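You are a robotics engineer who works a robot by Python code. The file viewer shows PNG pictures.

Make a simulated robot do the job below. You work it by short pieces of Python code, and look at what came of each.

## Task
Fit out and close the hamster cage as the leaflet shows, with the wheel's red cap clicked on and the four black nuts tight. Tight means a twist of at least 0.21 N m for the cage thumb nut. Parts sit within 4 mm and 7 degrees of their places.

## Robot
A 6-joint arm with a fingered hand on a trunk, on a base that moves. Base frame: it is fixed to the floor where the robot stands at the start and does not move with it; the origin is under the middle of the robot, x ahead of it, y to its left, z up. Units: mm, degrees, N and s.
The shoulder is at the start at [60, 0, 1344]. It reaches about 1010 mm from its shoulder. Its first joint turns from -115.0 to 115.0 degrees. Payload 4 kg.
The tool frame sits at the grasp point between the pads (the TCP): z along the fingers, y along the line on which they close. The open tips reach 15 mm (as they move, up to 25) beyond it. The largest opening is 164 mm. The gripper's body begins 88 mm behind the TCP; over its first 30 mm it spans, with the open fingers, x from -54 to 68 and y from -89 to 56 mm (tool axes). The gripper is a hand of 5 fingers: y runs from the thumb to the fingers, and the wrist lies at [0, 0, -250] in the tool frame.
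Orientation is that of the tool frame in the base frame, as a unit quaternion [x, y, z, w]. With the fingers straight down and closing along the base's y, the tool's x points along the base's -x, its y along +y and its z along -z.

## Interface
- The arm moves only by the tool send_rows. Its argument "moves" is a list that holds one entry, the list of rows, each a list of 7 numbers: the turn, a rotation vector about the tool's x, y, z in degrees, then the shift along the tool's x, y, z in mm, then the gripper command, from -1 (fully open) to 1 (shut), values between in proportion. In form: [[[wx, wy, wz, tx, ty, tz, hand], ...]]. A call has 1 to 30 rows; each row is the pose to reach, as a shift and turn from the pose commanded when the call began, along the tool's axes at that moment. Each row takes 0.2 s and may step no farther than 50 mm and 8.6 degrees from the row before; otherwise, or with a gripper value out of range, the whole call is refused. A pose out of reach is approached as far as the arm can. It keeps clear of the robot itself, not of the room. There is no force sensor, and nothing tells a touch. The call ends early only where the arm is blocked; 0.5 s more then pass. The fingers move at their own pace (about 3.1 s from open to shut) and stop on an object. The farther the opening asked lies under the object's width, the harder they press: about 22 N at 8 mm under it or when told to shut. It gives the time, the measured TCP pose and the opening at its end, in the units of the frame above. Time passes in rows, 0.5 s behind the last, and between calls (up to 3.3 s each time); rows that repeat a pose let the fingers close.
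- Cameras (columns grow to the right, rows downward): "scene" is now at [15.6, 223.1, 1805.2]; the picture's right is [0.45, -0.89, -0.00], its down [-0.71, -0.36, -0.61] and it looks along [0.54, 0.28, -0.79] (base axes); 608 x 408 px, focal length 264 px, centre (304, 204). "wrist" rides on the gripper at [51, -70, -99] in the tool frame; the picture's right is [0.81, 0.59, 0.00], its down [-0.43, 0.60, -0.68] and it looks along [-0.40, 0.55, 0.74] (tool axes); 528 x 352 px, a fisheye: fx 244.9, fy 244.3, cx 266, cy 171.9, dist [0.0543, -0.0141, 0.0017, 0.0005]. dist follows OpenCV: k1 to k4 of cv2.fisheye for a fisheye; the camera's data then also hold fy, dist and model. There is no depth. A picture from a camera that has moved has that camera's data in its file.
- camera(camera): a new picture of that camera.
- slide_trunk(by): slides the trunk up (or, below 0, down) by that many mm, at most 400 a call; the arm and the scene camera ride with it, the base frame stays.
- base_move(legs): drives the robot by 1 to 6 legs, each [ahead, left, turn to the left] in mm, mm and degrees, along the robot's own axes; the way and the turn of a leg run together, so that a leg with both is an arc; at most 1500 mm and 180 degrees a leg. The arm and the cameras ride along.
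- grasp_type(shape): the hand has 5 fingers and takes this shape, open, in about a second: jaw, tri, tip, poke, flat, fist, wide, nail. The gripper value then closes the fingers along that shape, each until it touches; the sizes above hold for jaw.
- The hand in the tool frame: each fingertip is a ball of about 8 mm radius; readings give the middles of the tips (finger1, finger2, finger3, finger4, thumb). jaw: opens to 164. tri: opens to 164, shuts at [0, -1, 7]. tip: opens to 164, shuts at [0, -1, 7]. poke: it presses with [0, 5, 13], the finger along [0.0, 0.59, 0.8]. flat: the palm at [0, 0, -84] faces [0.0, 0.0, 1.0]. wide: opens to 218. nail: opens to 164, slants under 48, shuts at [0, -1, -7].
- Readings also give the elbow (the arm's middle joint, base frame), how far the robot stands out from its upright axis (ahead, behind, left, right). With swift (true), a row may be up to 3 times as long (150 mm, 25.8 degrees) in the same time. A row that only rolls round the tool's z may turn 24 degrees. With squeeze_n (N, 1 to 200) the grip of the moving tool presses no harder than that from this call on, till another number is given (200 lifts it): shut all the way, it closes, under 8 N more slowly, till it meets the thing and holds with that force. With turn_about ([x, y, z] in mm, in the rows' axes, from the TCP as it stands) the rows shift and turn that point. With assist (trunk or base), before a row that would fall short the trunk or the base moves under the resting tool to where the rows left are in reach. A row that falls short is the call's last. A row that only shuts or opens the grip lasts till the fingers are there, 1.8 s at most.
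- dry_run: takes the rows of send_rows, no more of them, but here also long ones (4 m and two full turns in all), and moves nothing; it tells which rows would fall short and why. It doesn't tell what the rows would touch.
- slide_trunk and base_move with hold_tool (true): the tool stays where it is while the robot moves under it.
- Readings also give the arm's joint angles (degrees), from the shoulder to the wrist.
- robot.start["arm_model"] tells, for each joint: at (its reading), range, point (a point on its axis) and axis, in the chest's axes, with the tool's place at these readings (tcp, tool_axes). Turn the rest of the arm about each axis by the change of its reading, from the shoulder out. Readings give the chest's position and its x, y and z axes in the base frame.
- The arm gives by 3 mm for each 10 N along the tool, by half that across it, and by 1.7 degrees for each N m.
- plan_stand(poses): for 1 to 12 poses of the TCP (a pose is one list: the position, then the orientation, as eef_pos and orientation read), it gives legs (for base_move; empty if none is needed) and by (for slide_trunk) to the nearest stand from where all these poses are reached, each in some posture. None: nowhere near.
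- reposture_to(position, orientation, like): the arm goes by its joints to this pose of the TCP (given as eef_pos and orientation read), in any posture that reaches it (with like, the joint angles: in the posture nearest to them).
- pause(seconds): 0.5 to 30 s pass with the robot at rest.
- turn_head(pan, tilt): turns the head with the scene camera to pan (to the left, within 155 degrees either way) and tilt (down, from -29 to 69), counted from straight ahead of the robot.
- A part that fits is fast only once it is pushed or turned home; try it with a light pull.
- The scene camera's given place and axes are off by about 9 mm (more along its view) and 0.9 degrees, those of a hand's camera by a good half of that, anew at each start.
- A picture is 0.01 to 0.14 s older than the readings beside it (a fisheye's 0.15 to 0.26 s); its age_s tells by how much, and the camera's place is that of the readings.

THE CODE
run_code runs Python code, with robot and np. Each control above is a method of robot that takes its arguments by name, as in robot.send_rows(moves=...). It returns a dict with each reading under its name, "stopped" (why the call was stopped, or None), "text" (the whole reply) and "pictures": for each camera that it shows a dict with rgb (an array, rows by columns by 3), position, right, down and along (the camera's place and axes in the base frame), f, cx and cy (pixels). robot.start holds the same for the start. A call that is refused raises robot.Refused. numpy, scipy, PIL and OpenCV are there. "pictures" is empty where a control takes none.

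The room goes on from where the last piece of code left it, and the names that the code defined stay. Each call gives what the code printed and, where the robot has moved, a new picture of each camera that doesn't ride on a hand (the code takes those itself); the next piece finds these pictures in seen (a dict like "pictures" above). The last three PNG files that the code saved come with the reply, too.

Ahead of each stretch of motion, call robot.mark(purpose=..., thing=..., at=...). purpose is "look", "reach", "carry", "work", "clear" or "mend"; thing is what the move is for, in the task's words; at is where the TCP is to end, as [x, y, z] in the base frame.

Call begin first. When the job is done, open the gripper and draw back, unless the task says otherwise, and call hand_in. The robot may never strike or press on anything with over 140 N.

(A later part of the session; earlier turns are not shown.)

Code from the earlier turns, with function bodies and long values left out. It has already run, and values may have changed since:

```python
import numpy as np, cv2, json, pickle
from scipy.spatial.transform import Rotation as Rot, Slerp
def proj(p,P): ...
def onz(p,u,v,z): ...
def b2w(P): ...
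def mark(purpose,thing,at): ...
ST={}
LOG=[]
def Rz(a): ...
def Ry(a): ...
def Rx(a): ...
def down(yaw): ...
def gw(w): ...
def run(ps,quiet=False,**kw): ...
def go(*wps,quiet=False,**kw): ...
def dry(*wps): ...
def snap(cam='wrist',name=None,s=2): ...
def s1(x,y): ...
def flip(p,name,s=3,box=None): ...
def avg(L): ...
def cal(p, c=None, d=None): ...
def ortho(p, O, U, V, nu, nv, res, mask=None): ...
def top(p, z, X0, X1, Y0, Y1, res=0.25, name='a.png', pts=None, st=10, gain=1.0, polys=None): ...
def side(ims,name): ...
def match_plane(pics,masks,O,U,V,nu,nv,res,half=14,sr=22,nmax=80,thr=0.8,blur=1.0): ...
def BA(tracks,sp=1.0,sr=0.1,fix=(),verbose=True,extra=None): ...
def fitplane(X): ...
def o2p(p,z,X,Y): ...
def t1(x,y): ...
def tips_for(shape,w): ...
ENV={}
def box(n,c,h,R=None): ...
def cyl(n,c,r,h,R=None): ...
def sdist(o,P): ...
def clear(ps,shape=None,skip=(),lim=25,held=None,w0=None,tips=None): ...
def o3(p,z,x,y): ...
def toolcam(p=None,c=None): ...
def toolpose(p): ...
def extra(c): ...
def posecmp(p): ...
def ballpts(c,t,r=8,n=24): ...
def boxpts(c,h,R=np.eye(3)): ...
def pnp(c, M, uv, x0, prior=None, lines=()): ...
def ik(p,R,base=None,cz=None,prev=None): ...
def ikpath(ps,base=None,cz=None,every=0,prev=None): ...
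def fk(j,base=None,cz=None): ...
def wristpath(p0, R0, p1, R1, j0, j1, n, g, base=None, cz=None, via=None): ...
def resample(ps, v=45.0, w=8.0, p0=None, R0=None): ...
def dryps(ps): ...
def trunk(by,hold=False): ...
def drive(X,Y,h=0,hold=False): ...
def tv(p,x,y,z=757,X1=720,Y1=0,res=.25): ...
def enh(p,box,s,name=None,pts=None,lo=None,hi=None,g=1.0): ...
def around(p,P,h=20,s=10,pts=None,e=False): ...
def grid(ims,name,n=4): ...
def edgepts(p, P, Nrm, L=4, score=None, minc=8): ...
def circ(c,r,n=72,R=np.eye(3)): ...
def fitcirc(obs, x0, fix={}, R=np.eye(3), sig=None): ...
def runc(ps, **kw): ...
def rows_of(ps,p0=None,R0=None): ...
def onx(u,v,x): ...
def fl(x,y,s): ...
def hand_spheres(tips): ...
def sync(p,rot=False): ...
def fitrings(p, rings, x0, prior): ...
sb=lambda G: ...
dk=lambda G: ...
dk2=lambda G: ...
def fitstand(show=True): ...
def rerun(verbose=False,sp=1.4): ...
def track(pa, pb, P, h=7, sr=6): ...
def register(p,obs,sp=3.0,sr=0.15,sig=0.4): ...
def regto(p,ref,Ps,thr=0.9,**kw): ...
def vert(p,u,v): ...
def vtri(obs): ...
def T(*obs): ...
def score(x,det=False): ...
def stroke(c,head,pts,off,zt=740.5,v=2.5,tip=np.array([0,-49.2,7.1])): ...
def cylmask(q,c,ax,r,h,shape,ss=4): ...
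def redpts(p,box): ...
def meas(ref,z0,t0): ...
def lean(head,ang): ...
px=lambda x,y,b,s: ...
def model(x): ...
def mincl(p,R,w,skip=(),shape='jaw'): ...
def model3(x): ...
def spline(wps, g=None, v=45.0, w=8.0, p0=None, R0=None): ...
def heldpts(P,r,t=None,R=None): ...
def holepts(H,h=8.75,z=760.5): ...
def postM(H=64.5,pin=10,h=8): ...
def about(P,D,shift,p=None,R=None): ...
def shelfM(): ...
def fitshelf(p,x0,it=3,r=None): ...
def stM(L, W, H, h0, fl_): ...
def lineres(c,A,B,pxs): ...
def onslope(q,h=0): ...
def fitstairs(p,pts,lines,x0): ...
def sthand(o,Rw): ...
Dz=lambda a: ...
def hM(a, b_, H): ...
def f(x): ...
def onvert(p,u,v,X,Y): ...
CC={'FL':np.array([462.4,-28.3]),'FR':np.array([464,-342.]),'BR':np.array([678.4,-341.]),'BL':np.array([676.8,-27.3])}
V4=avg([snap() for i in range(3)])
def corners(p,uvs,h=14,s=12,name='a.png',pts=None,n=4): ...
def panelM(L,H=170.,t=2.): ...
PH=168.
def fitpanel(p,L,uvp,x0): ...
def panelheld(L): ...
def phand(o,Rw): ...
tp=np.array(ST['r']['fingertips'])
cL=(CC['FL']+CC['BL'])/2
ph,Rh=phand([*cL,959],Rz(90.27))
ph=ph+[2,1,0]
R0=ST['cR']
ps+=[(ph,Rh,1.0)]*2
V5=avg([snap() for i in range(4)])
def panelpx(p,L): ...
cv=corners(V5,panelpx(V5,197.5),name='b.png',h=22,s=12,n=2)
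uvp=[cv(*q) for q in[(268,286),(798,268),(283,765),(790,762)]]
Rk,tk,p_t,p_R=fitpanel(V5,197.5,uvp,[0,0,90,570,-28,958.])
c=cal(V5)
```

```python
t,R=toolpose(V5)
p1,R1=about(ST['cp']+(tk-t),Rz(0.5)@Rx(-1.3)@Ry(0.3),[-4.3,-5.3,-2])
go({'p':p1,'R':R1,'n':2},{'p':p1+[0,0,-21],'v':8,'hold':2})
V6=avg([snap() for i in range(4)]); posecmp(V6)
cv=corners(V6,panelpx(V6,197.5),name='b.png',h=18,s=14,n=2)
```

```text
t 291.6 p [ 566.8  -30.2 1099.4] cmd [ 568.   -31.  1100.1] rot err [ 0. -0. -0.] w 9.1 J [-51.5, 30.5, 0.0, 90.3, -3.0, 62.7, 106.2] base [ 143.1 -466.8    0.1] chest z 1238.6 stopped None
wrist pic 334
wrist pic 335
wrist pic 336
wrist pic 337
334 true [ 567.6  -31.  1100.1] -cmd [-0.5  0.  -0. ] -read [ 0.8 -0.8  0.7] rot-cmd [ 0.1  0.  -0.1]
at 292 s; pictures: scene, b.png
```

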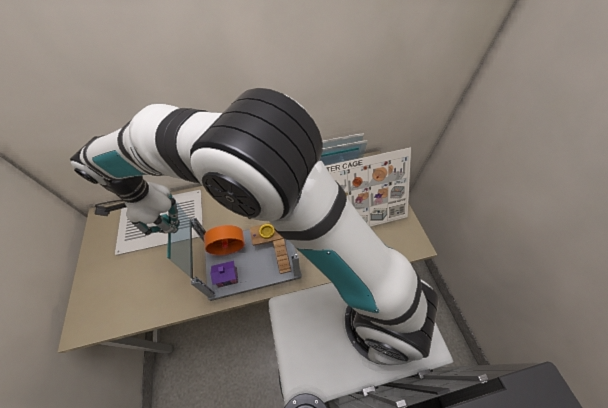

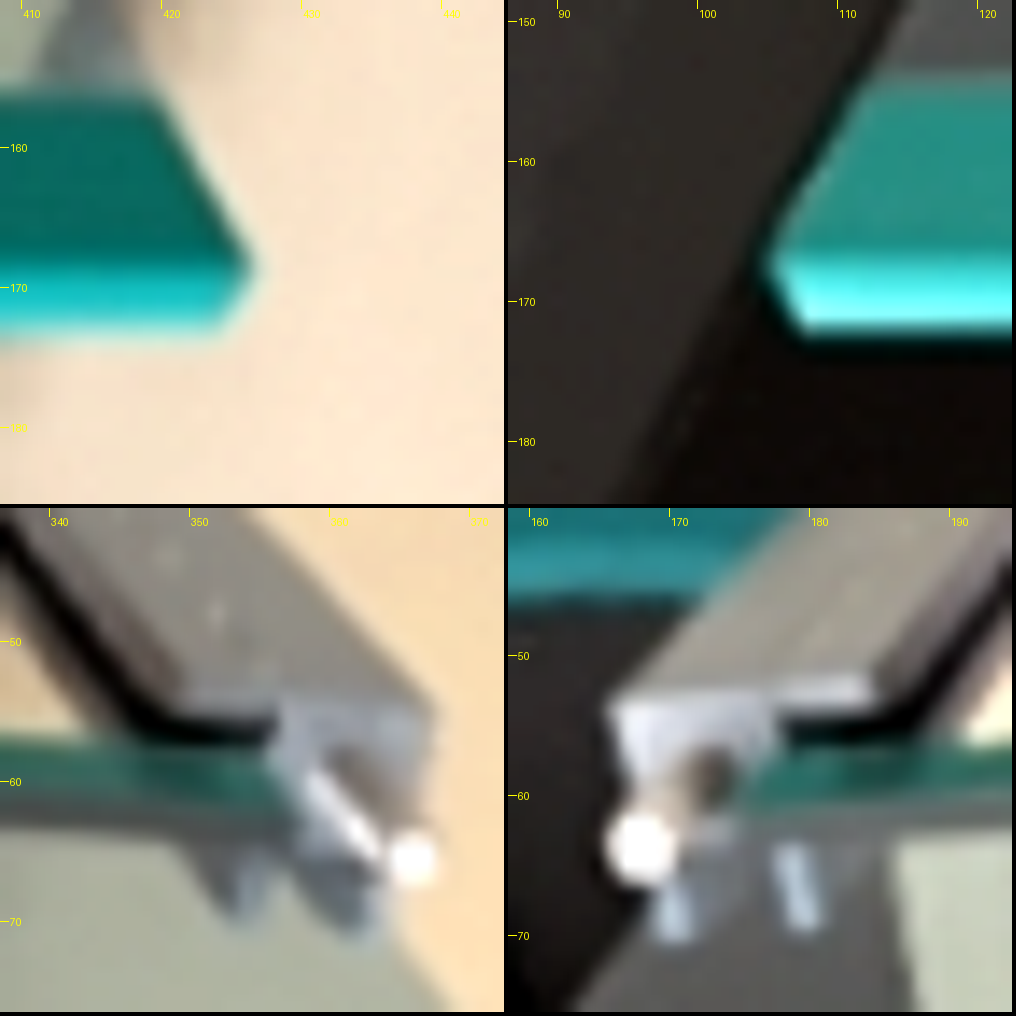

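```python
uvp=[cv(*q) for q in[(259,266),(764,266),(268,749),(783,750)]]
Rk,tk,p_t,p_R=fitpanel(V6,197.5,uvp,[0,0,90,570,-28,936.]); print(np.degrees(Rot.from_matrix(Rk@Rz(-90)).as_rotvec()))
c=cal(V6)
for n,q in(('BL outer',(438,708)),('BL end',(282,712)),('FL outer',(610,700)),('FL end',(776,708))): print(n,onz(c,*cv(*q),930.5))
print((np.array([[0,-98.7,0],[0,98.7,0]])@Rk.T+tk))
```

```text
pose [  0.32  -0.58  90.94 567.47 -26.9  936.25] +- [0.22 0.22 0.25 0.29 0.44 0.29] res [ 0.   0.1  0.2 -0.3  0.3 -0.1 -0.5  0.3]
[ 0.6 -0.2  0.9]
BL outer [682.1 -20.2 930.5]
BL end [668.8 -22.3 930.5]
FL outer [453.2 -22.5 930.5]
FL end [467.4 -24.5 930.5]
[[666.2 -25.3 936.5]
 [468.8 -28.5 935.9]]
at 292 s; pictures: none, as the robot has not moved
```

```python
t,R=toolpose(V6)
p1,R1=about(ST['cp']+(tk-t),Rz(-0.2)@Rx(-0.5)@Ry(0.2),[0.4,-1.4,-1.5])
go({'p':p1,'R':R1},{'p':p1+[0,0,-12],'v':4},{'p':p1+[0,0,-28],'v':8,'hold':1}); print(ST['r']['fingertips'])
V7=avg([snap() for i in range(3)]); posecmp(V7)
cv=corners(V7,panelpx(V7,197.5),name='b.png',h=26,s=10,n=2,pts=panelpx(V7,197.5))
```

```text
t 293.2 p [ 567.8  -30.6 1069.7] cmd [ 569.   -31.  1070.6] rot err [-0.   0.1  0.1] w 9.1 J [-51.5, 33.0, 0.0, 90.7, -3.3, 60.3, 106.5] base [ 143.1 -466.8    0.1] chest z 1238.7 stopped None
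[[12.1, -5.2, 6.1], [6.6, 9.1, 7.8], [-2.4, 2.7, 9.3], [-9.2, -3.2, 7.4], [-0.2, -14.0, 4.8]]
wrist pic 338
wrist pic 339
wrist pic 340
338 true [ 567.1  -31.2 1070.3] -cmd [-1.9 -0.2 -0.4] -read [-0.7 -0.7  0.6] rot-cmd [-0.   0.1  0.1]
at 293 s; pictures: scene, b.png
```

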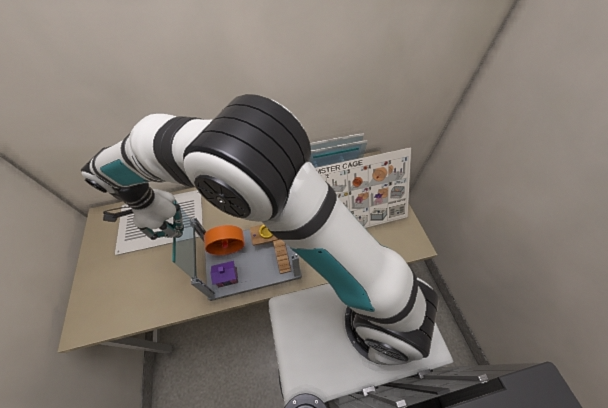

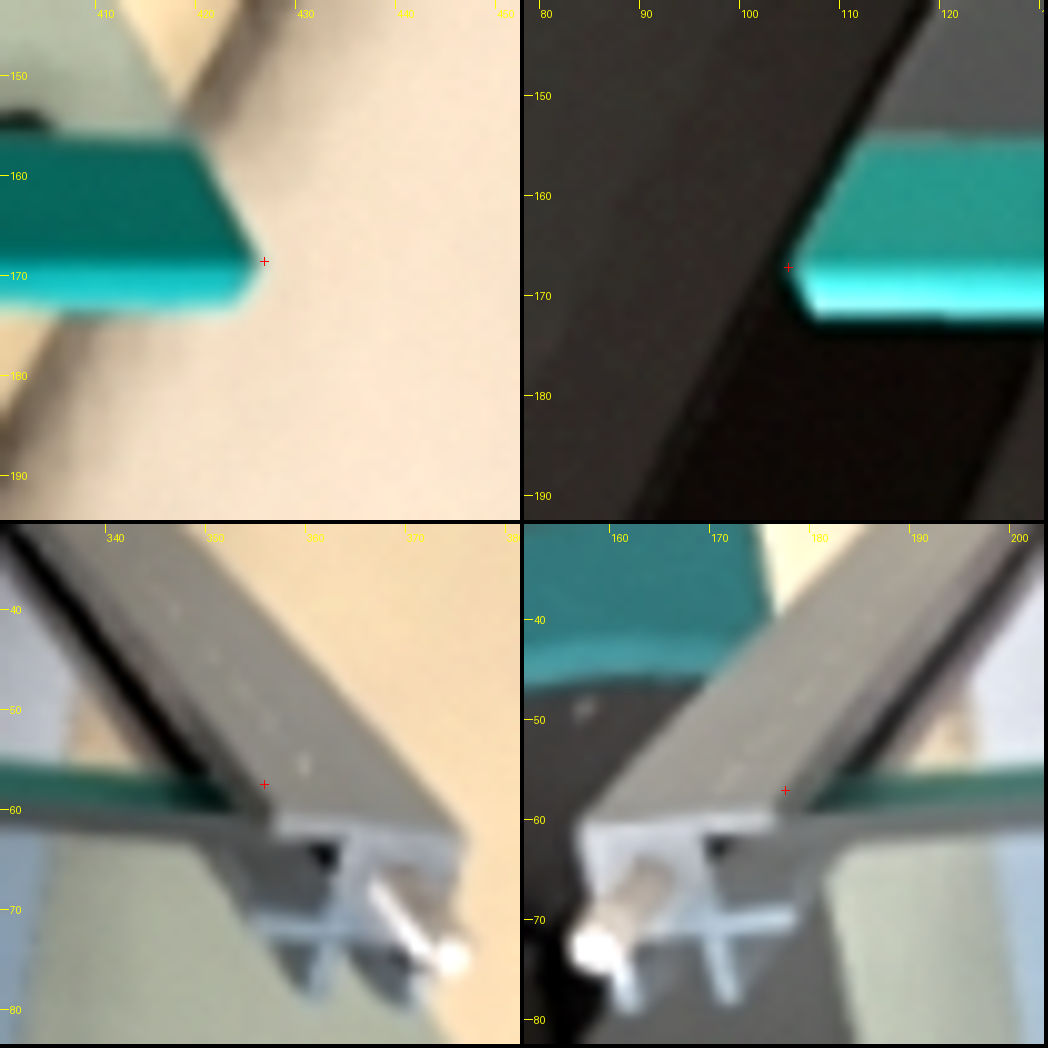

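```python
p0=ST['cp'].copy()
go({'p':p0+[0.5,0.4,-136],'v':23},{'p':p0+[0.5,0.4,-146],'v':5,'hold':1}); print(ST['r']['fingertips'])
V8=avg([snap() for i in range(3)]); posecmp(V8); flip(V8,'a.png',2.5)
t,R=toolpose(V8); print(t+R@p_t)
```

```text
t 295.5 p [570.2 -29.8 925. ] cmd [569.5 -30.6 924.6] rot err [0.1 0.  0.1] w 8.7 J [-51.4, 47.2, 0.0, 90.9, -3.9, 45.9, 107.6] base [ 143.  -466.8    0.1] chest z 1238.7 stopped None
[[10.7, -5.1, 6.0], [6.7, 8.7, 8.3], [-2.4, 2.7, 9.3], [-9.6, -3.8, 7.6], [-0.2, -14.0, 4.8]]
wrist pic 341
wrist pic 342
wrist pic 343
341 true [569.7 -32.3 925.3] -cmd [ 0.2 -1.6  0.7] -read [-0.5 -2.5  0.3] rot-cmd [ 0.1 -0.1  0.1]
[569.2 -29.6 761.5]
at 295 s; pictures: scene, a.png
```

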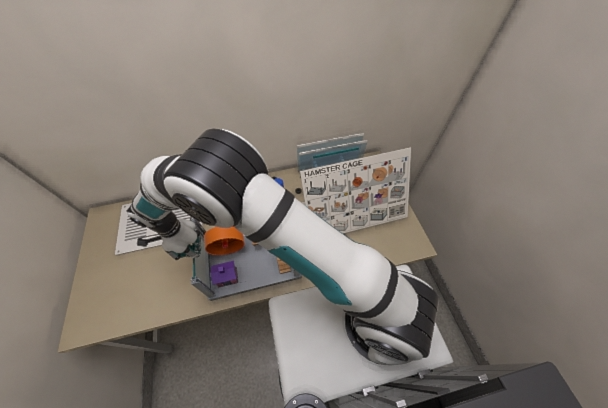

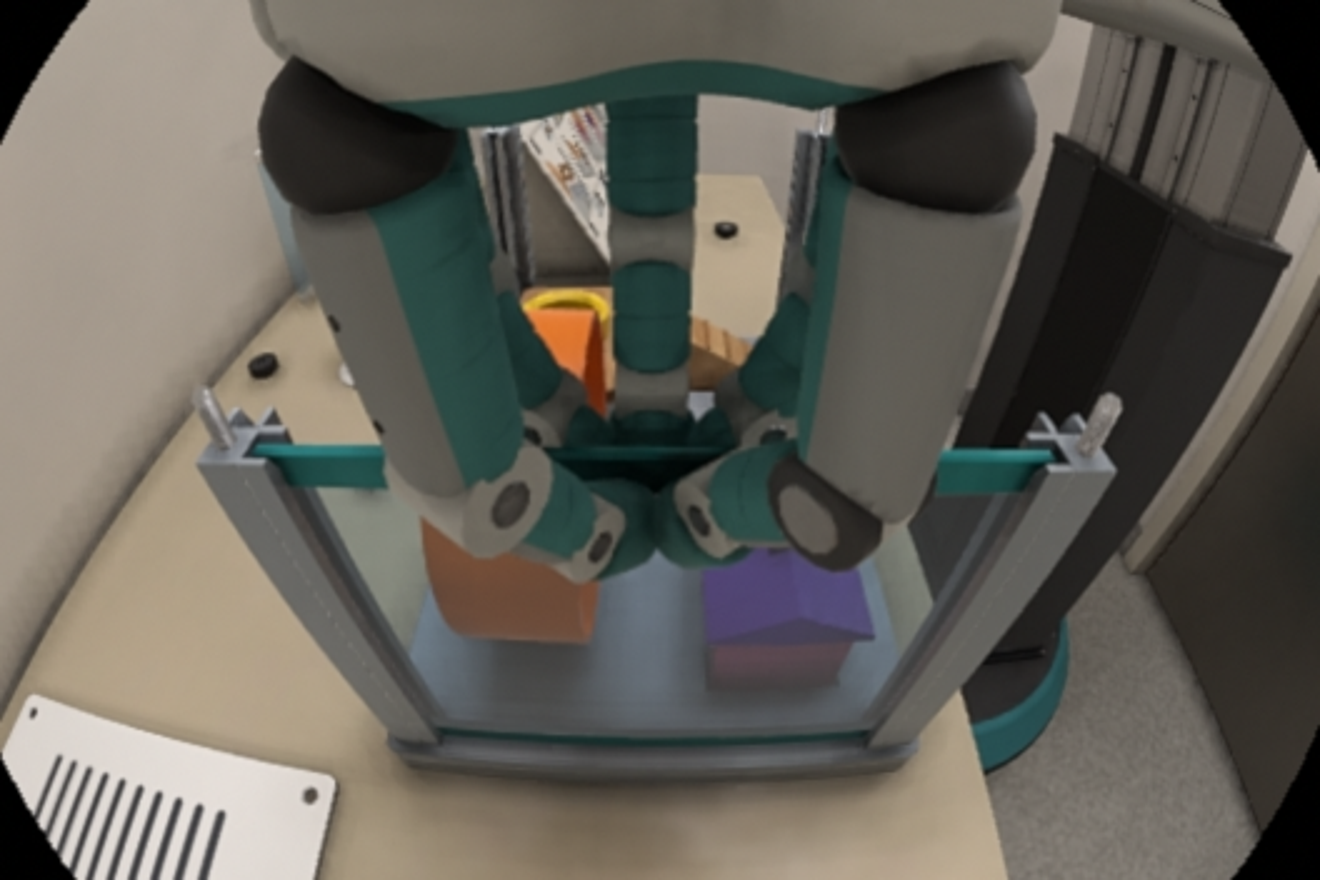

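```python
for r in LOG[-14:]:
    if 'stands out' in r:
        p=b2w(r['eef_pos']); bx=b2w([*r['robot x, y, heading'][:2],0]); print(p.round(),r['stands out'],'ahead of TCP',round(bx[0]+r['stands out'][0]-p[0],1))
print(ENV['wall'])
p0=ST['cp'].copy(); mark('clear','short panel',p0+[0,-5,60])
go({'p':p0+[0,0,-1],'g':gw(44)},{'p':p0+[0,-4,-1],'hold':2}); print(ST['r']['fingertips'])
V9=snap(); flip(V9,'a.png',2)
```

```text
[515. -93. 862.] [419.0, 353.0, 310.0, 308.0] ahead of TCP 67.6
[516. -91. 846.] [415.0, 353.0, 310.0, 308.0] ahead of TCP 63.2
[516. -91. 846.] [415.0, 353.0, 310.0, 308.0] ahead of TCP 63.2
[517. -91. 844.] [428.0, 353.0, 317.0, 308.0] ahead of TCP 75.0
[516. -92. 892.] [426.0, 353.0, 311.0, 308.0] ahead of TCP 74.2
[ 850. -461. 1060.] [809.0, 353.0, 309.0, 308.0] ahead of TCP 123.2
[ 837. -600. 1060.] [809.0, 350.0, 308.0, 308.0] ahead of TCP 114.9
[ 819. -605.  909.] [791.0, 350.0, 308.0, 308.0] ahead of TCP 115.3
[ 823. -600.  911.] [796.0, 350.0, 308.0, 308.0] ahead of TCP 116.1
[ 824. -600.  995.] [797.0, 350.0, 308.0, 308.0] ahead of TCP 116.6
[ 571.  -30. 1122.] [483.0, 350.0, 563.0, 308.0] ahead of TCP 55.0
[ 567.  -30. 1099.] [480.0, 350.0, 564.0, 308.0] ahead of TCP 56.3
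[ 568.  -31. 1070.] [482.0, 350.0, 565.0, 308.0] ahead of TCP 57.2
[570. -30. 925.] [485.0, 350.0, 565.0, 308.0] ahead of TCP 57.8
('b', array([1001., -200., 1200.]), array([  20., 1500., 1200.]), array([[1., 0., 0.],
       [0., 1., 0.],
       [0., 0., 1.]]))
t 296.8 p [569.2 -35.2 923. ] cmd [569.5 -34.6 923.6] rot err [0.1 0.  0.1] w 46.8 J [-51.1, 46.7, 0.0, 91.9, -4.0, 45.3, 107.4] base [ 143.  -466.8    0.1] chest z 1238.6 stopped None
[[30.6, -9.1, 6.1], [15.7, 22.0, 7.7], [-15.8, 20.7, 6.9], [-25.6, -9.3, 7.1], [-0.3, -35.0, 6.4]]
wrist pic 344
at 297 s; pictures: scene, a.png
```

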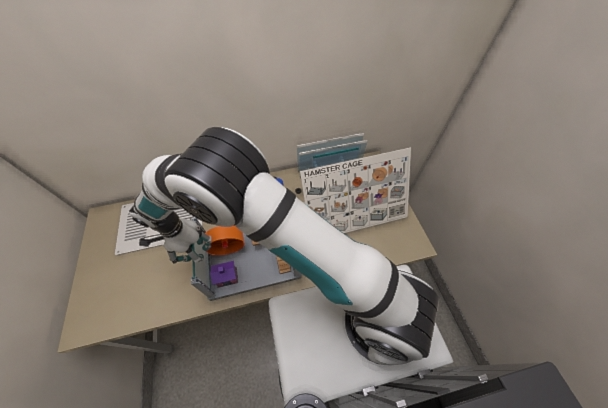

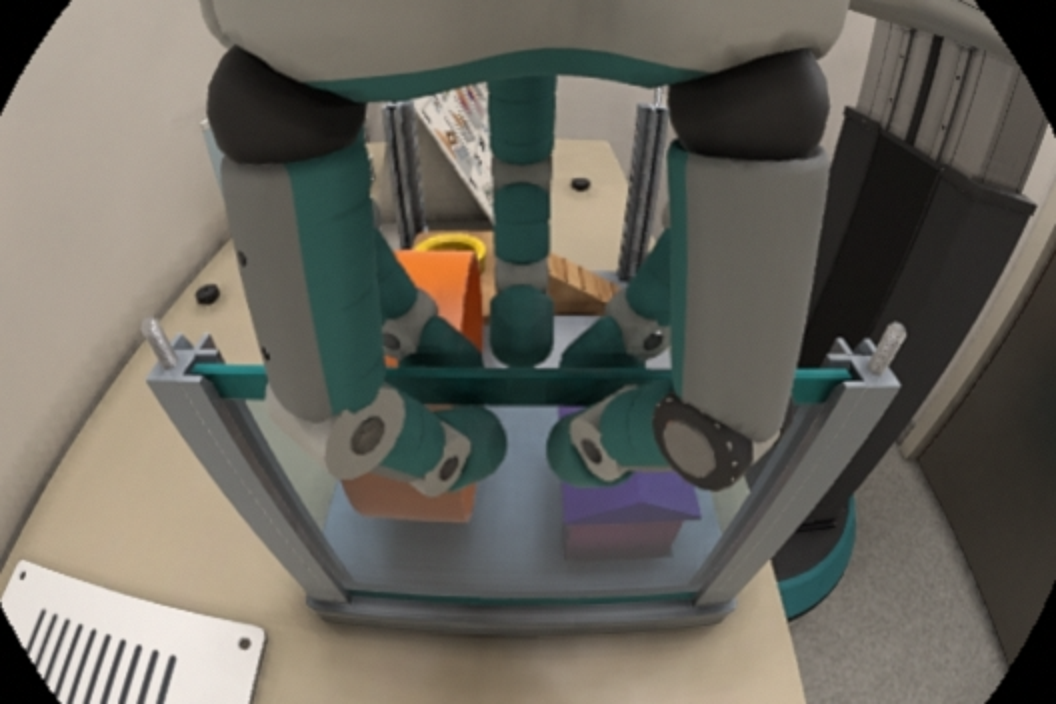

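```python
box('panL',[569.6,-28.5,844.5],[99,2,84])
Rg=lean(180,3)@down(-143.5); pg=np.array([856.3,-603,910])+[1.8,1,0]
p0=ST['cp'].copy()
ps=spline([(p0+[0,-2,30],None),([620,-130,1010],down(-75)),([740,-350,1050],down(-115)),([825,-540,1040],lean(180,2)@down(-140)),([852,-600,975],Rg),(pg+[0,0,20],None),(pg,None)],v=44); ps+=[ps[-1]]*2
best=clear(ps,w0=44); ikpath(ps)
runc(ps[:2],quiet=True); mark('reach','short panel',pg); runc(ps[2:])
W2=avg([snap() for i in range(3)]); posecmp(W2); t,R=toolpose(W2)
top(W2,913,840,910,-720,-490,0.17,'b.png',st=10,pts=[t+R[:,2]*7]);
```

```text
rows 20 clear: [('L2', (2.8, 'f5t', 17)), ('S1', (3.6, 'f4t', 19)), ('wall', (13.6, 'cam', 19)), ('panL', (18.3, 'f1t', 0))]
margin [ 61.8  46.7  43.4 160.6  26.7  39.7] max step [4.7 5.3 4.5 1.3 2.9 3.1] last [ 12.   58.8  71.1   0.8  47.2 131.1]
t 302.1 p [ 854.8 -601.5  911.2] cmd [ 858.1 -602.   910. ] rot err [-0.  -0.2  0.2] w 43.5 J [11.9, 57.1, 0.0, 73.7, 0.9, 46.1, 130.9] base [ 143.1 -466.8    0.1] chest z 1239.0 stopped None
wrist pic 345
wrist pic 346
wrist pic 347
345 true [ 855.1 -602.2  911.5] -cmd [-3.  -0.2  1.5] -read [ 0.3 -0.7  0.3] rot-cmd [ 0.  -0.1  0. ]
at 302 s; pictures: scene, b.png
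```

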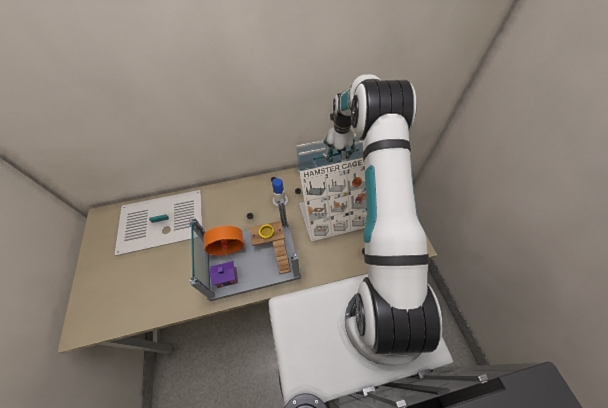

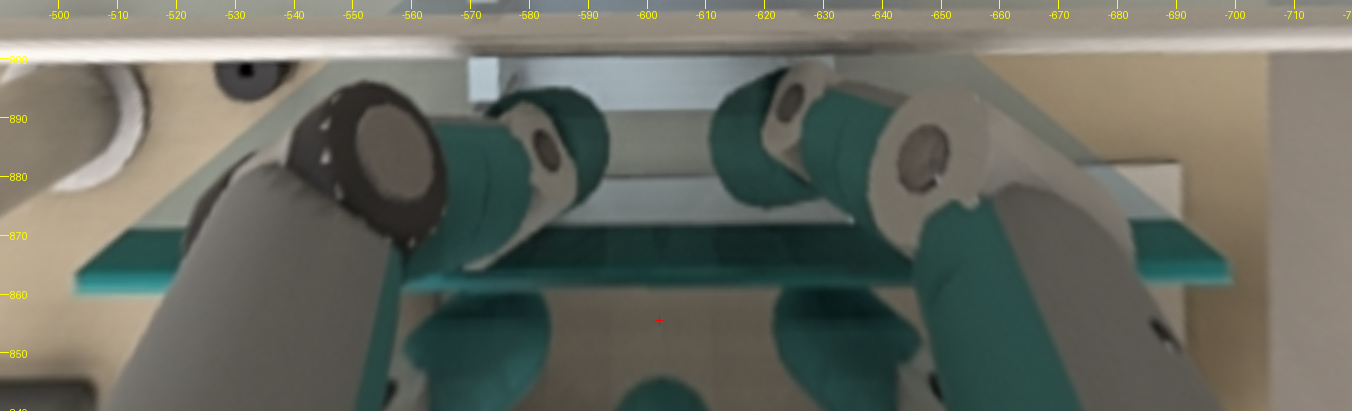

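```python
p0=ST['cp'].copy()
go({'p':p0+[5.3,1,-1.2],'g':gw(38),'hold':1},{'g':1.0},{'hold':2},squeeze_n=12,quiet=True); print(ST['r']['fingertips'])
mark('carry','short panel',[571,-341,925])
p0=ST['cp'].copy()
go({'p':p0+[0.5,0,10]},{'p':p0+[0,0,55],'v':23},{'p':p0+[-14,5,100],'R':down(-143.5),'v':26,'hold':1}); print(ST['r']['fingertips'])
W3=avg([snap() for i in range(3)]); posecmp(W3); flip(W3,'a.png',2)
cv=corners(W3,panelpx(W3,197.5),name='b.png',h=18,s=14,n=2)
```

```text
[[12.7, -4.7, 6.2], [5.0, 6.1, 9.8], [-6.3, 5.9, 8.3], [-8.9, -4.1, 7.0], [0.1, -16.5, 6.4]]
t 306.6 p [ 847.4 -596.2 1007.5] cmd [ 849.4 -596.  1008.8] rot err [-0.2  0.3 -0. ] w 9.4 J [11.3, 48.7, 0.0, 73.5, -0.2, 57.8, 132.3] base [ 143.1 -466.8    0.1] chest z 1238.9 stopped None
[[11.6, -6.4, 6.5], [4.6, 5.4, 9.7], [-6.3, 5.9, 8.3], [-8.9, -4.1, 7.0], [-0.3, -15.6, 4.9]]
wrist pic 348
wrist pic 349
wrist pic 350
348 true [ 847.  -597.5 1008.9] -cmd [-2.4 -1.5  0.1] -read [-0.4 -1.3  1.4] rot-cmd [-0.2  0.2  0. ]
at 307 s; pictures: scene, a.png, b.png
```

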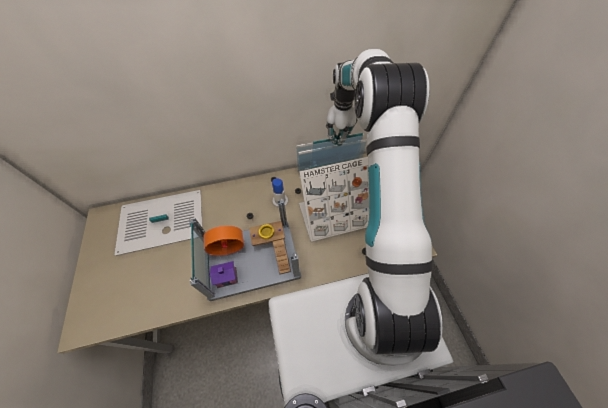

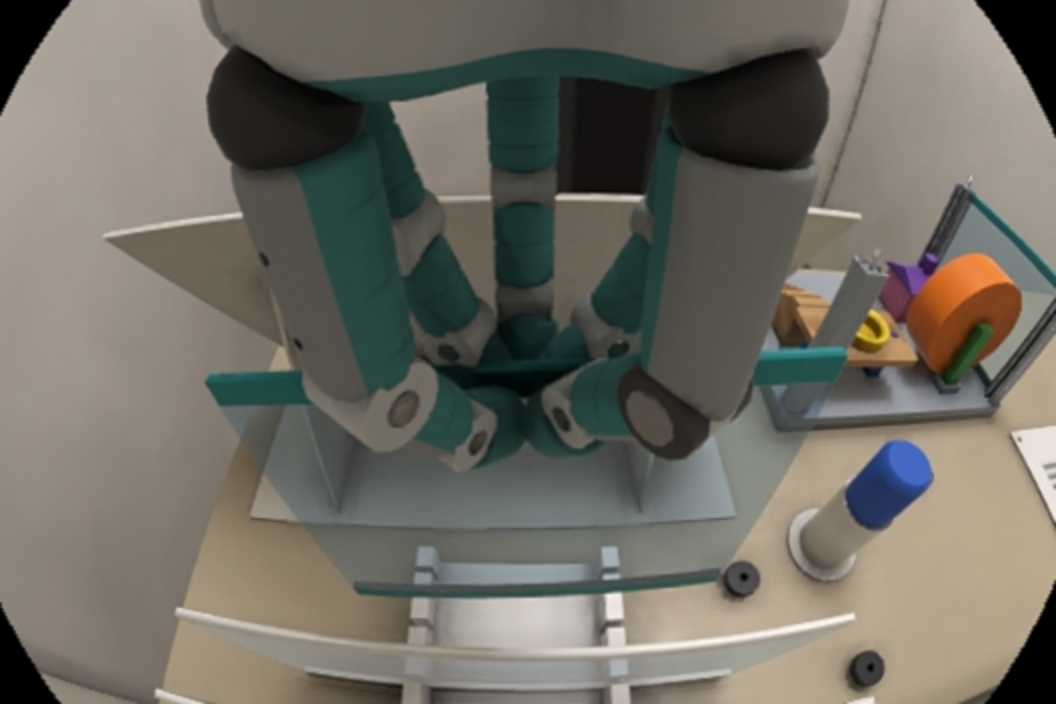

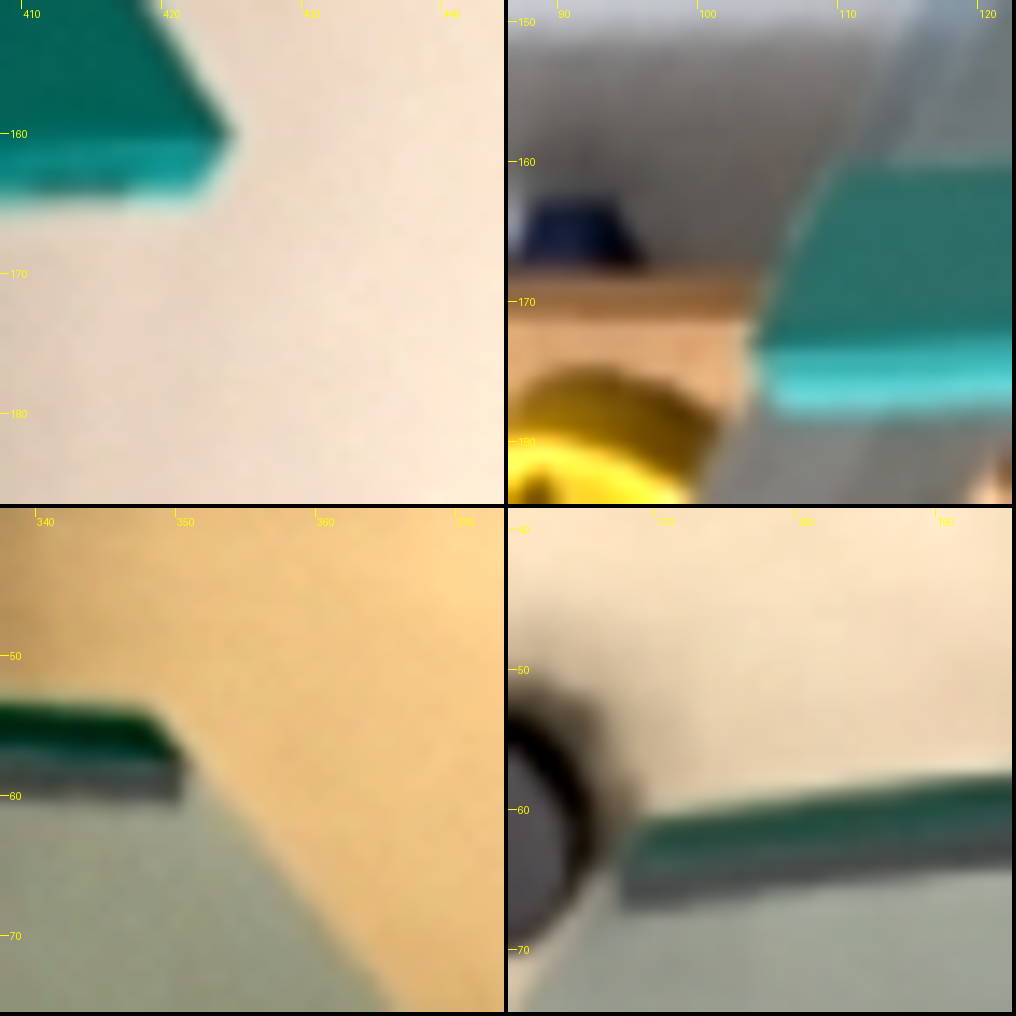

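```python
uvp=[cv(*q) for q in[(238,135),(746,350),(152,708),(648,819)]]
Rk,tk,p_t,p_R=fitpanel(W3,197.5,uvp,[0,0,0,860,-601,845.])
ENV.pop('S1',None); tp=np.array(ST['r']['fingertips'])
cR_=(CC['FR']+CC['BR'])/2+[-1.5,-1]
ph,Rh=phand([*cR_,959],Rz(90.4)); ph=ph+[1,1,0]; R0=ST['cR']
ps=spline([([842,-545,1090],None),([825,-420,1140],Rz(15)@R0),([760,-325,1152],Rz(58)@R0),([640,-333,1148],Rh),(ph+[6,0,12],Rh)],v=42)
ps+=[(ph,Rh,1.0)]*3
best=clear(ps,held=panelheld(197.5),tips=tp,lim=35); ikpath(ps)
```

```text
pose [   2.29   -4.66    1.78  863.38 -590.54  845.7 ] +- [0.23 0.17 0.25 0.43 0.29 0.3 ] res [ 0.  -0.1 -0.2  0.2 -0.3  0.1  0.5 -0.3]
rows 20 clear: [('sFR', (10.1, 'held', 19)), ('sBR', (10.7, 'held', 19)), ('wall', (18.8, 'cam', 0)), ('pFR', (28.5, 'held', 19)), ('pBR', (28.5, 'held', 19)), ('pFR2', (28.7, 'held', 17)), ('pBR2', (28.9, 'held', 19)), ('L2', (30.4, 'held', 0))]
margin [ 90.3  18.6  19.6 157.1  13.   36.5] max step [3.5 5.  7.4 1.7 2.5 6.5] last [-21.7   0.8 127.4  -6.9  51.5  80.9]
at 307 s; pictures: none, as the robot has not moved
```

```python
runc(ps); print(ST['r']['fingertips'])
W4=avg([snap() for i in range(4)]); posecmp(W4); flip(W4,'a.png',2)
cv=corners(W4,panelpx(W4,197.5),name='b.png',h=20,s=13,n=2)
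```

```text
t 311.3 p [ 568.9 -344.2 1122.7] cmd [ 570.8 -344.7 1123.2] rot err [-0.2  0.2  0.1] w 9.1 J [-22.0, -0.1, 0.0, 128.1, -6.9, 51.8, 81.1] base [ 143.1 -466.8    0.1] chest z 1238.6 stopped None
[[11.6, -6.4, 6.5], [3.3, 6.0, 9.5], [-6.3, 5.9, 8.3], [-9.2, -2.9, 7.1], [-0.8, -14.1, 4.8]]
wrist pic 351
wrist pic 352
wrist pic 353
wrist pic 354
351 true [ 570.  -347.  1124.2] -cmd [-0.9 -2.3  1. ] -read [ 1.  -2.7  1.5] rot-cmd [-0.1  0.1 -0.1]
at 311 s; pictures: scene, a.png, b.png
```

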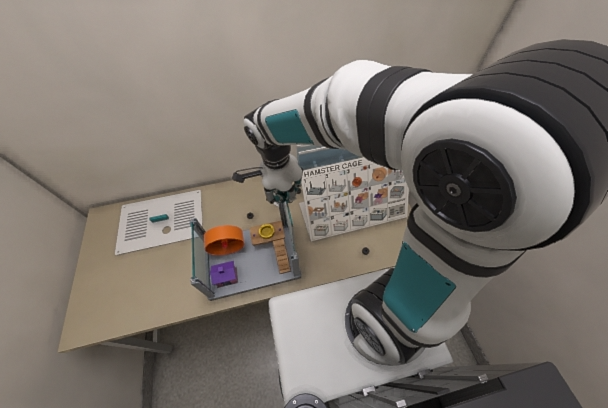

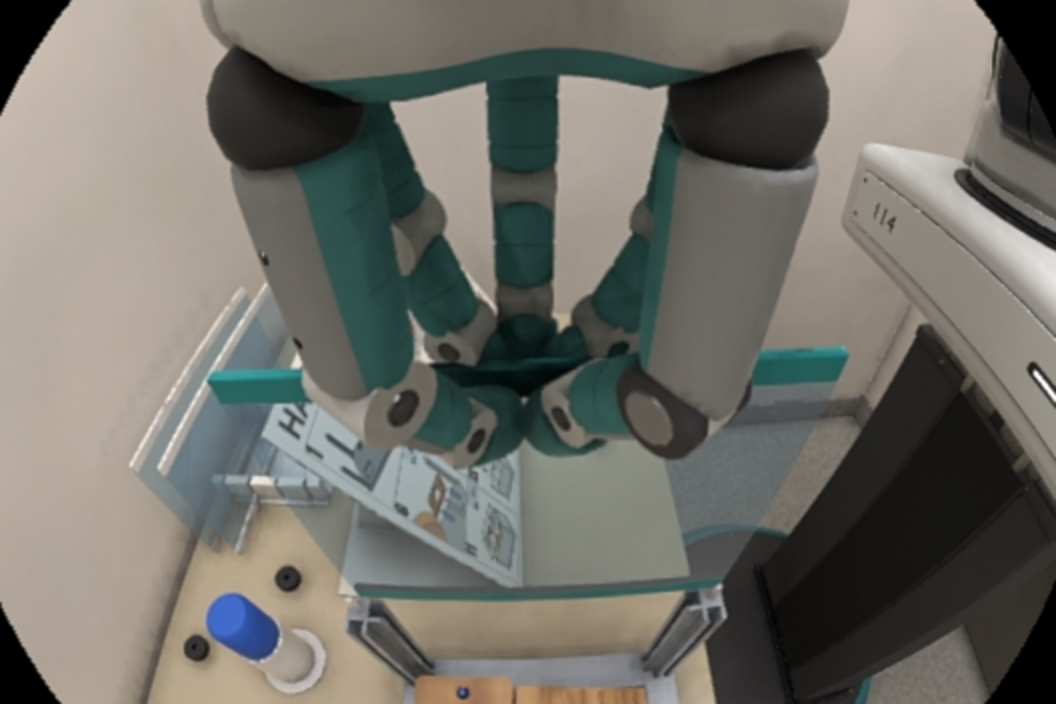

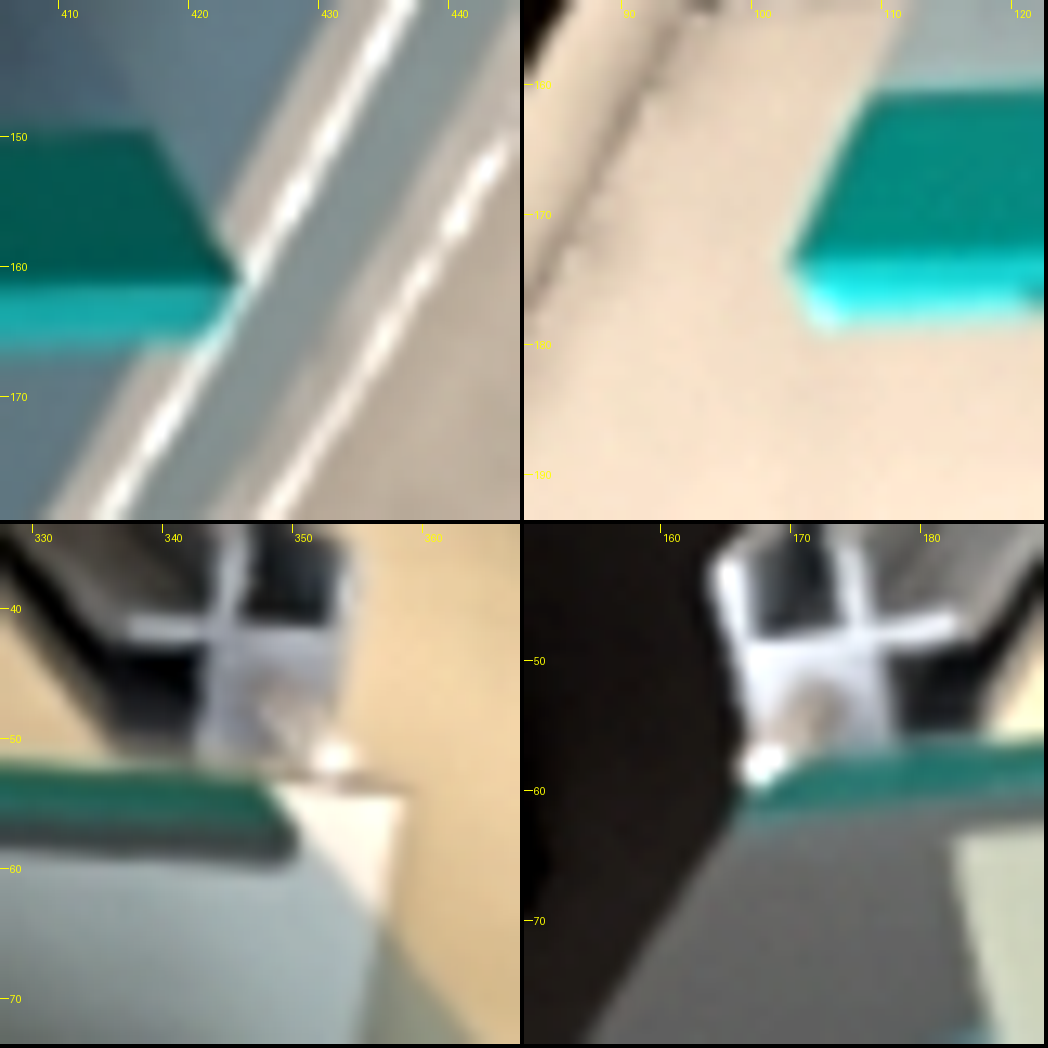

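```python
uvp=[cv(*q) for q in[(246,280),(784,264),(260,782),(773,763)]]
Rk,tk,p_t,p_R=fitpanel(W4,197.5,uvp,[0,0,90,570,-341,958.]); rv=np.degrees(Rot.from_matrix(Rk@Rz(-90)).as_rotvec()); print(rv)
c=cal(W4); e=np.array([onz(c,*cv(*q),930.5) for q in[(206,643),(884,648)]]); print(e)
tg=e.mean(0)+[0,-4.8,0]; yw=np.degrees(np.arctan2(*(e[0]-e[1])[1::-1])); print(tg,yw)
t,R=toolpose(W4)
p1,R1=about(ST['cp']+(tk-t),Rz(90+0.5*(yw+0.5))@Rk.T,[tg[0]-tk[0],tg[1]-tk[1],-2]); print(p1-ST['cp'])
go({'p':p1,'R':R1,'n':2},{'p':p1+[0,0,936-(tk[2]-2)],'v':8,'hold':2})
W5=avg([snap() for i in range(4)]); posecmp(W5)
cv=corners(W5,panelpx(W5,197.5),name='b.png',h=18,s=14,n=2)
```

```text
pose [   0.89   -0.18   89.54  568.81 -342.15  960.1 ] +- [0.22 0.23 0.26 0.28 0.43 0.29] res [ 0.1  0.2  0.1 -0.2 -0.1 -0.2 -0.1  0.2]
[ 0.7  0.5 -0.5]
[[ 671.4 -338.   930.5]
 [ 472.  -340.   930.5]]
[ 571.7 -343.8  930.5] 0.5791059040375459
[ 1.6  0.3 -1.9]
t 312.9 p [ 570.2 -342.7 1099.2] cmd [ 572.5 -344.4 1099.1] rot err [-0.3  0.  -0.3] w 9.1 J [-22.8, 2.6, 0.0, 129.3, -8.6, 47.8, 82.7] base [ 143.1 -466.8    0.1] chest z 1238.6 stopped None
wrist pic 355
wrist pic 356
wrist pic 357
wrist pic 358
355 true [ 571.7 -345.  1099.5] -cmd [-0.8 -0.6  0.3] -read [ 1.5 -2.3  0.3] rot-cmd [-0.2  0.  -0.3]
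at 313 s; pictures: scene, b.png
```

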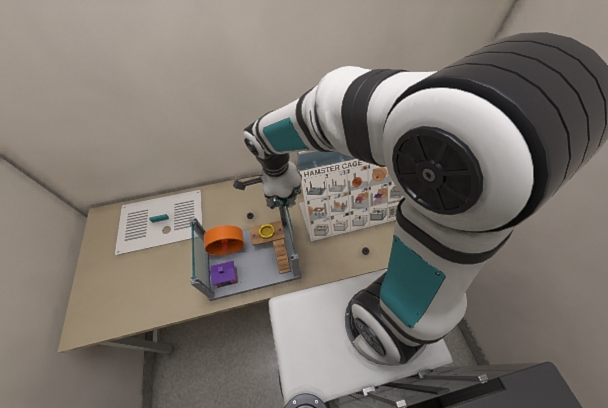

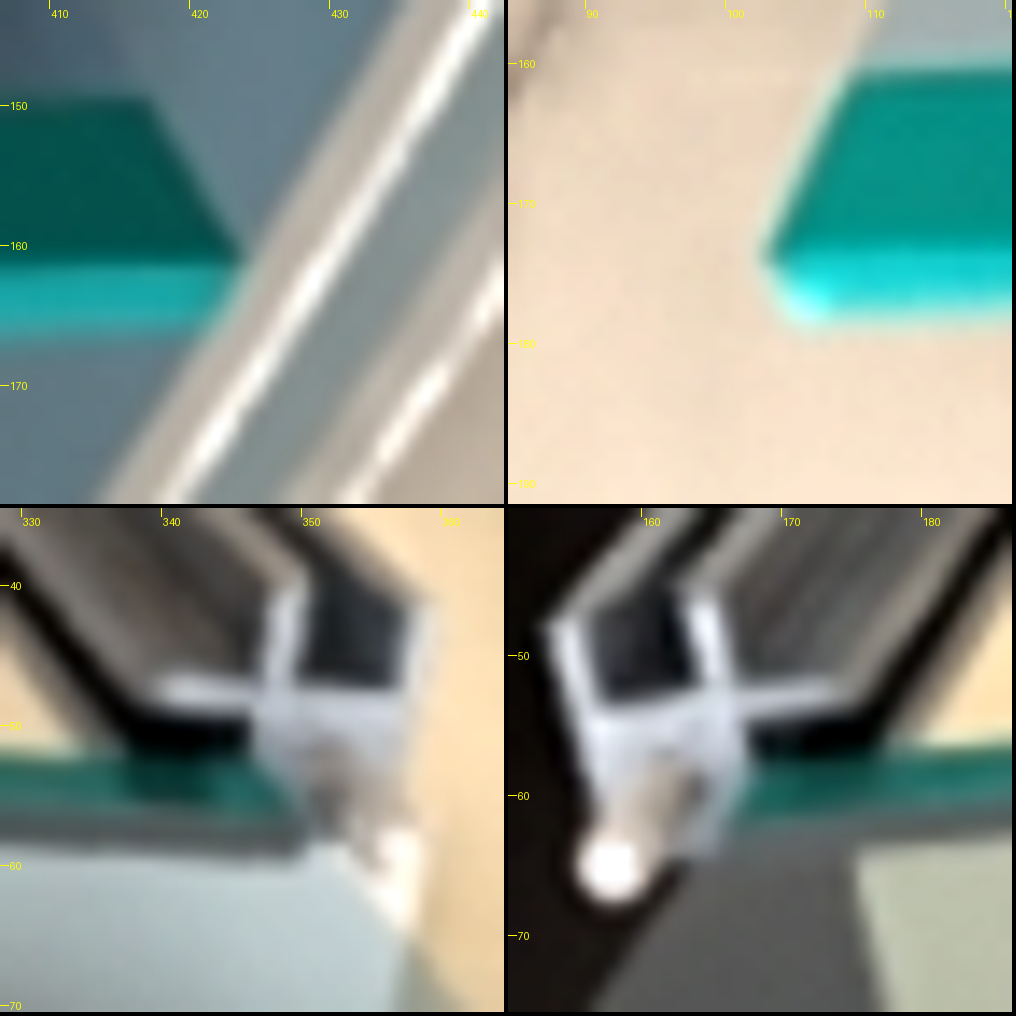

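```python
uvp=[cv(*q) for q in[(248,263),(759,258),(255,760),(757,762)]]
Rk,tk,p_t,p_R=fitpanel(W5,197.5,uvp,[0,0,90,570,-341,936.]); print(np.degrees(Rot.from_matrix(Rk@Rz(-90)).as_rotvec()))
c=cal(W5); e=np.array([onz(c,*cv(*q),930.5) for q in[(252,713),(742,722)]]); print(e+[0,-4.8,0])
print((np.array([[0,-98.7,0],[0,98.7,0]])@Rk.T+tk))
```

```text
pose [   0.16   -0.02   90.31  571.48 -341.91  935.29] +- [0.22 0.23 0.26 0.28 0.44 0.29] res [-0.1 -0.1  0.  -0.   0.3  0.1 -0.3  0. ]
[0.1 0.1 0.3]
[[ 670.7 -341.8  930.5]
 [ 470.7 -343.5  930.5]]
[[ 670.2 -341.4  935.1]
 [ 472.8 -342.4  935.4]]
at 313 s; pictures: none, as the robot has not moved
```

```python
p1=ST['cp']+[-0.8,-0.7,-1]
go({'p':p1,'R':Rz(0.15)@ST['cR']},{'p':p1+[0,0,-12],'v':4},{'p':p1+[0,0,-28],'v':8}); print(ST['r']['fingertips'])
W6=avg([snap() for i in range(2)]); posecmp(W6)
cv=corners(W6,panelpx(W6,197.5),name='b.png',h=26,s=8,n=4,pts=panelpx(W6,197.5))
```

```text
t 314.7 p [ 570.  -344.3 1069.9] cmd [ 571.7 -345.1 1070.1] rot err [-0.4  0.2 -0. ] w 9.1 J [-22.6, 5.8, 0.0, 130.8, -9.4, 43.2, 83.0] base [ 143.1 -466.8    0.1] chest z 1238.6 stopped None
[[11.9, -4.9, 5.8], [3.3, 6.0, 9.5], [-6.3, 5.9, 8.3], [-9.2, -2.9, 7.1], [-0.8, -14.1, 4.8]]
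wrist pic 359
wrist pic 360
359 true [ 569.4 -346.  1071. ] -cmd [-2.3 -0.9  0.8] -read [-0.6 -1.7  1.1] rot-cmd [-0.3  0.1  0.1]
at 315 s; pictures: scene, b.png
```

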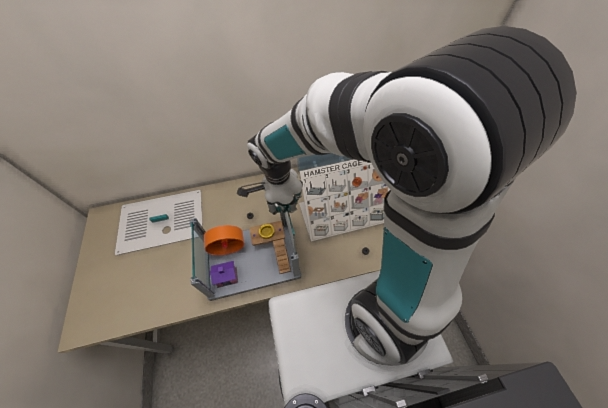

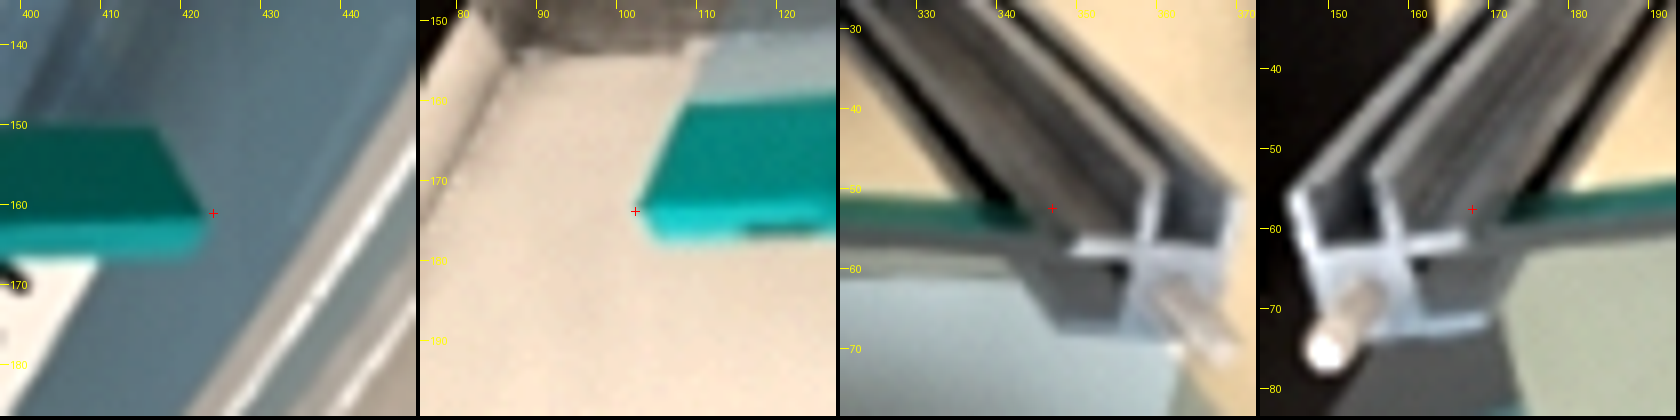

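```python
p0=ST['cp'].copy()
go({'p':p0+[0.3,0.5,-136],'v':23},{'p':p0+[0.3,0.5,-146],'v':5},quiet=True); print(ST['r']['fingertips'])
p0=ST['cp'].copy(); mark('clear','short panel',p0+[0,-5,60])
go({'p':p0+[0,0,-0.5],'g':gw(44)},{'p':p0+[0,-4,-0.5],'hold':2}); print(ST['r']['fingertips'])
W7=avg([snap() for i in range(2)]); posecmp(W7); flip(W7,'a.png',2.5)
box('panR',[571,-342.5,844.5],[99,2,84])
```

```text
[[11.5, -6.6, 6.4], [3.7, 5.2, 10.1], [-5.9, 6.3, 10.5], [-9.2, -2.9, 7.1], [0.4, -15.0, 4.5]]
t 318.5 p [ 570.2 -348.9  924.1] cmd [ 572.  -348.6  923.6] rot err [-0.4  0.1  0.1] w 44.5 J [-22.0, 27.1, 0.0, 131.5, -17.6, 21.6, 91.9] base [ 143.1 -466.8    0.1] chest z 1238.4 stopped None
[[28.3, -9.6, 5.6], [18.1, 25.4, 7.1], [-18.3, 23.5, 7.1], [-28.8, -10.5, 6.7], [0.3, -30.9, 7.0]]
wrist pic 361
wrist pic 362
361 true [ 570.5 -349.8  923.7] -cmd [-1.5 -1.3  0. ] -read [ 0.3 -1.  -0.4] rot-cmd [-0.3  0.   0. ]
at 319 s; pictures: scene, a.png
```

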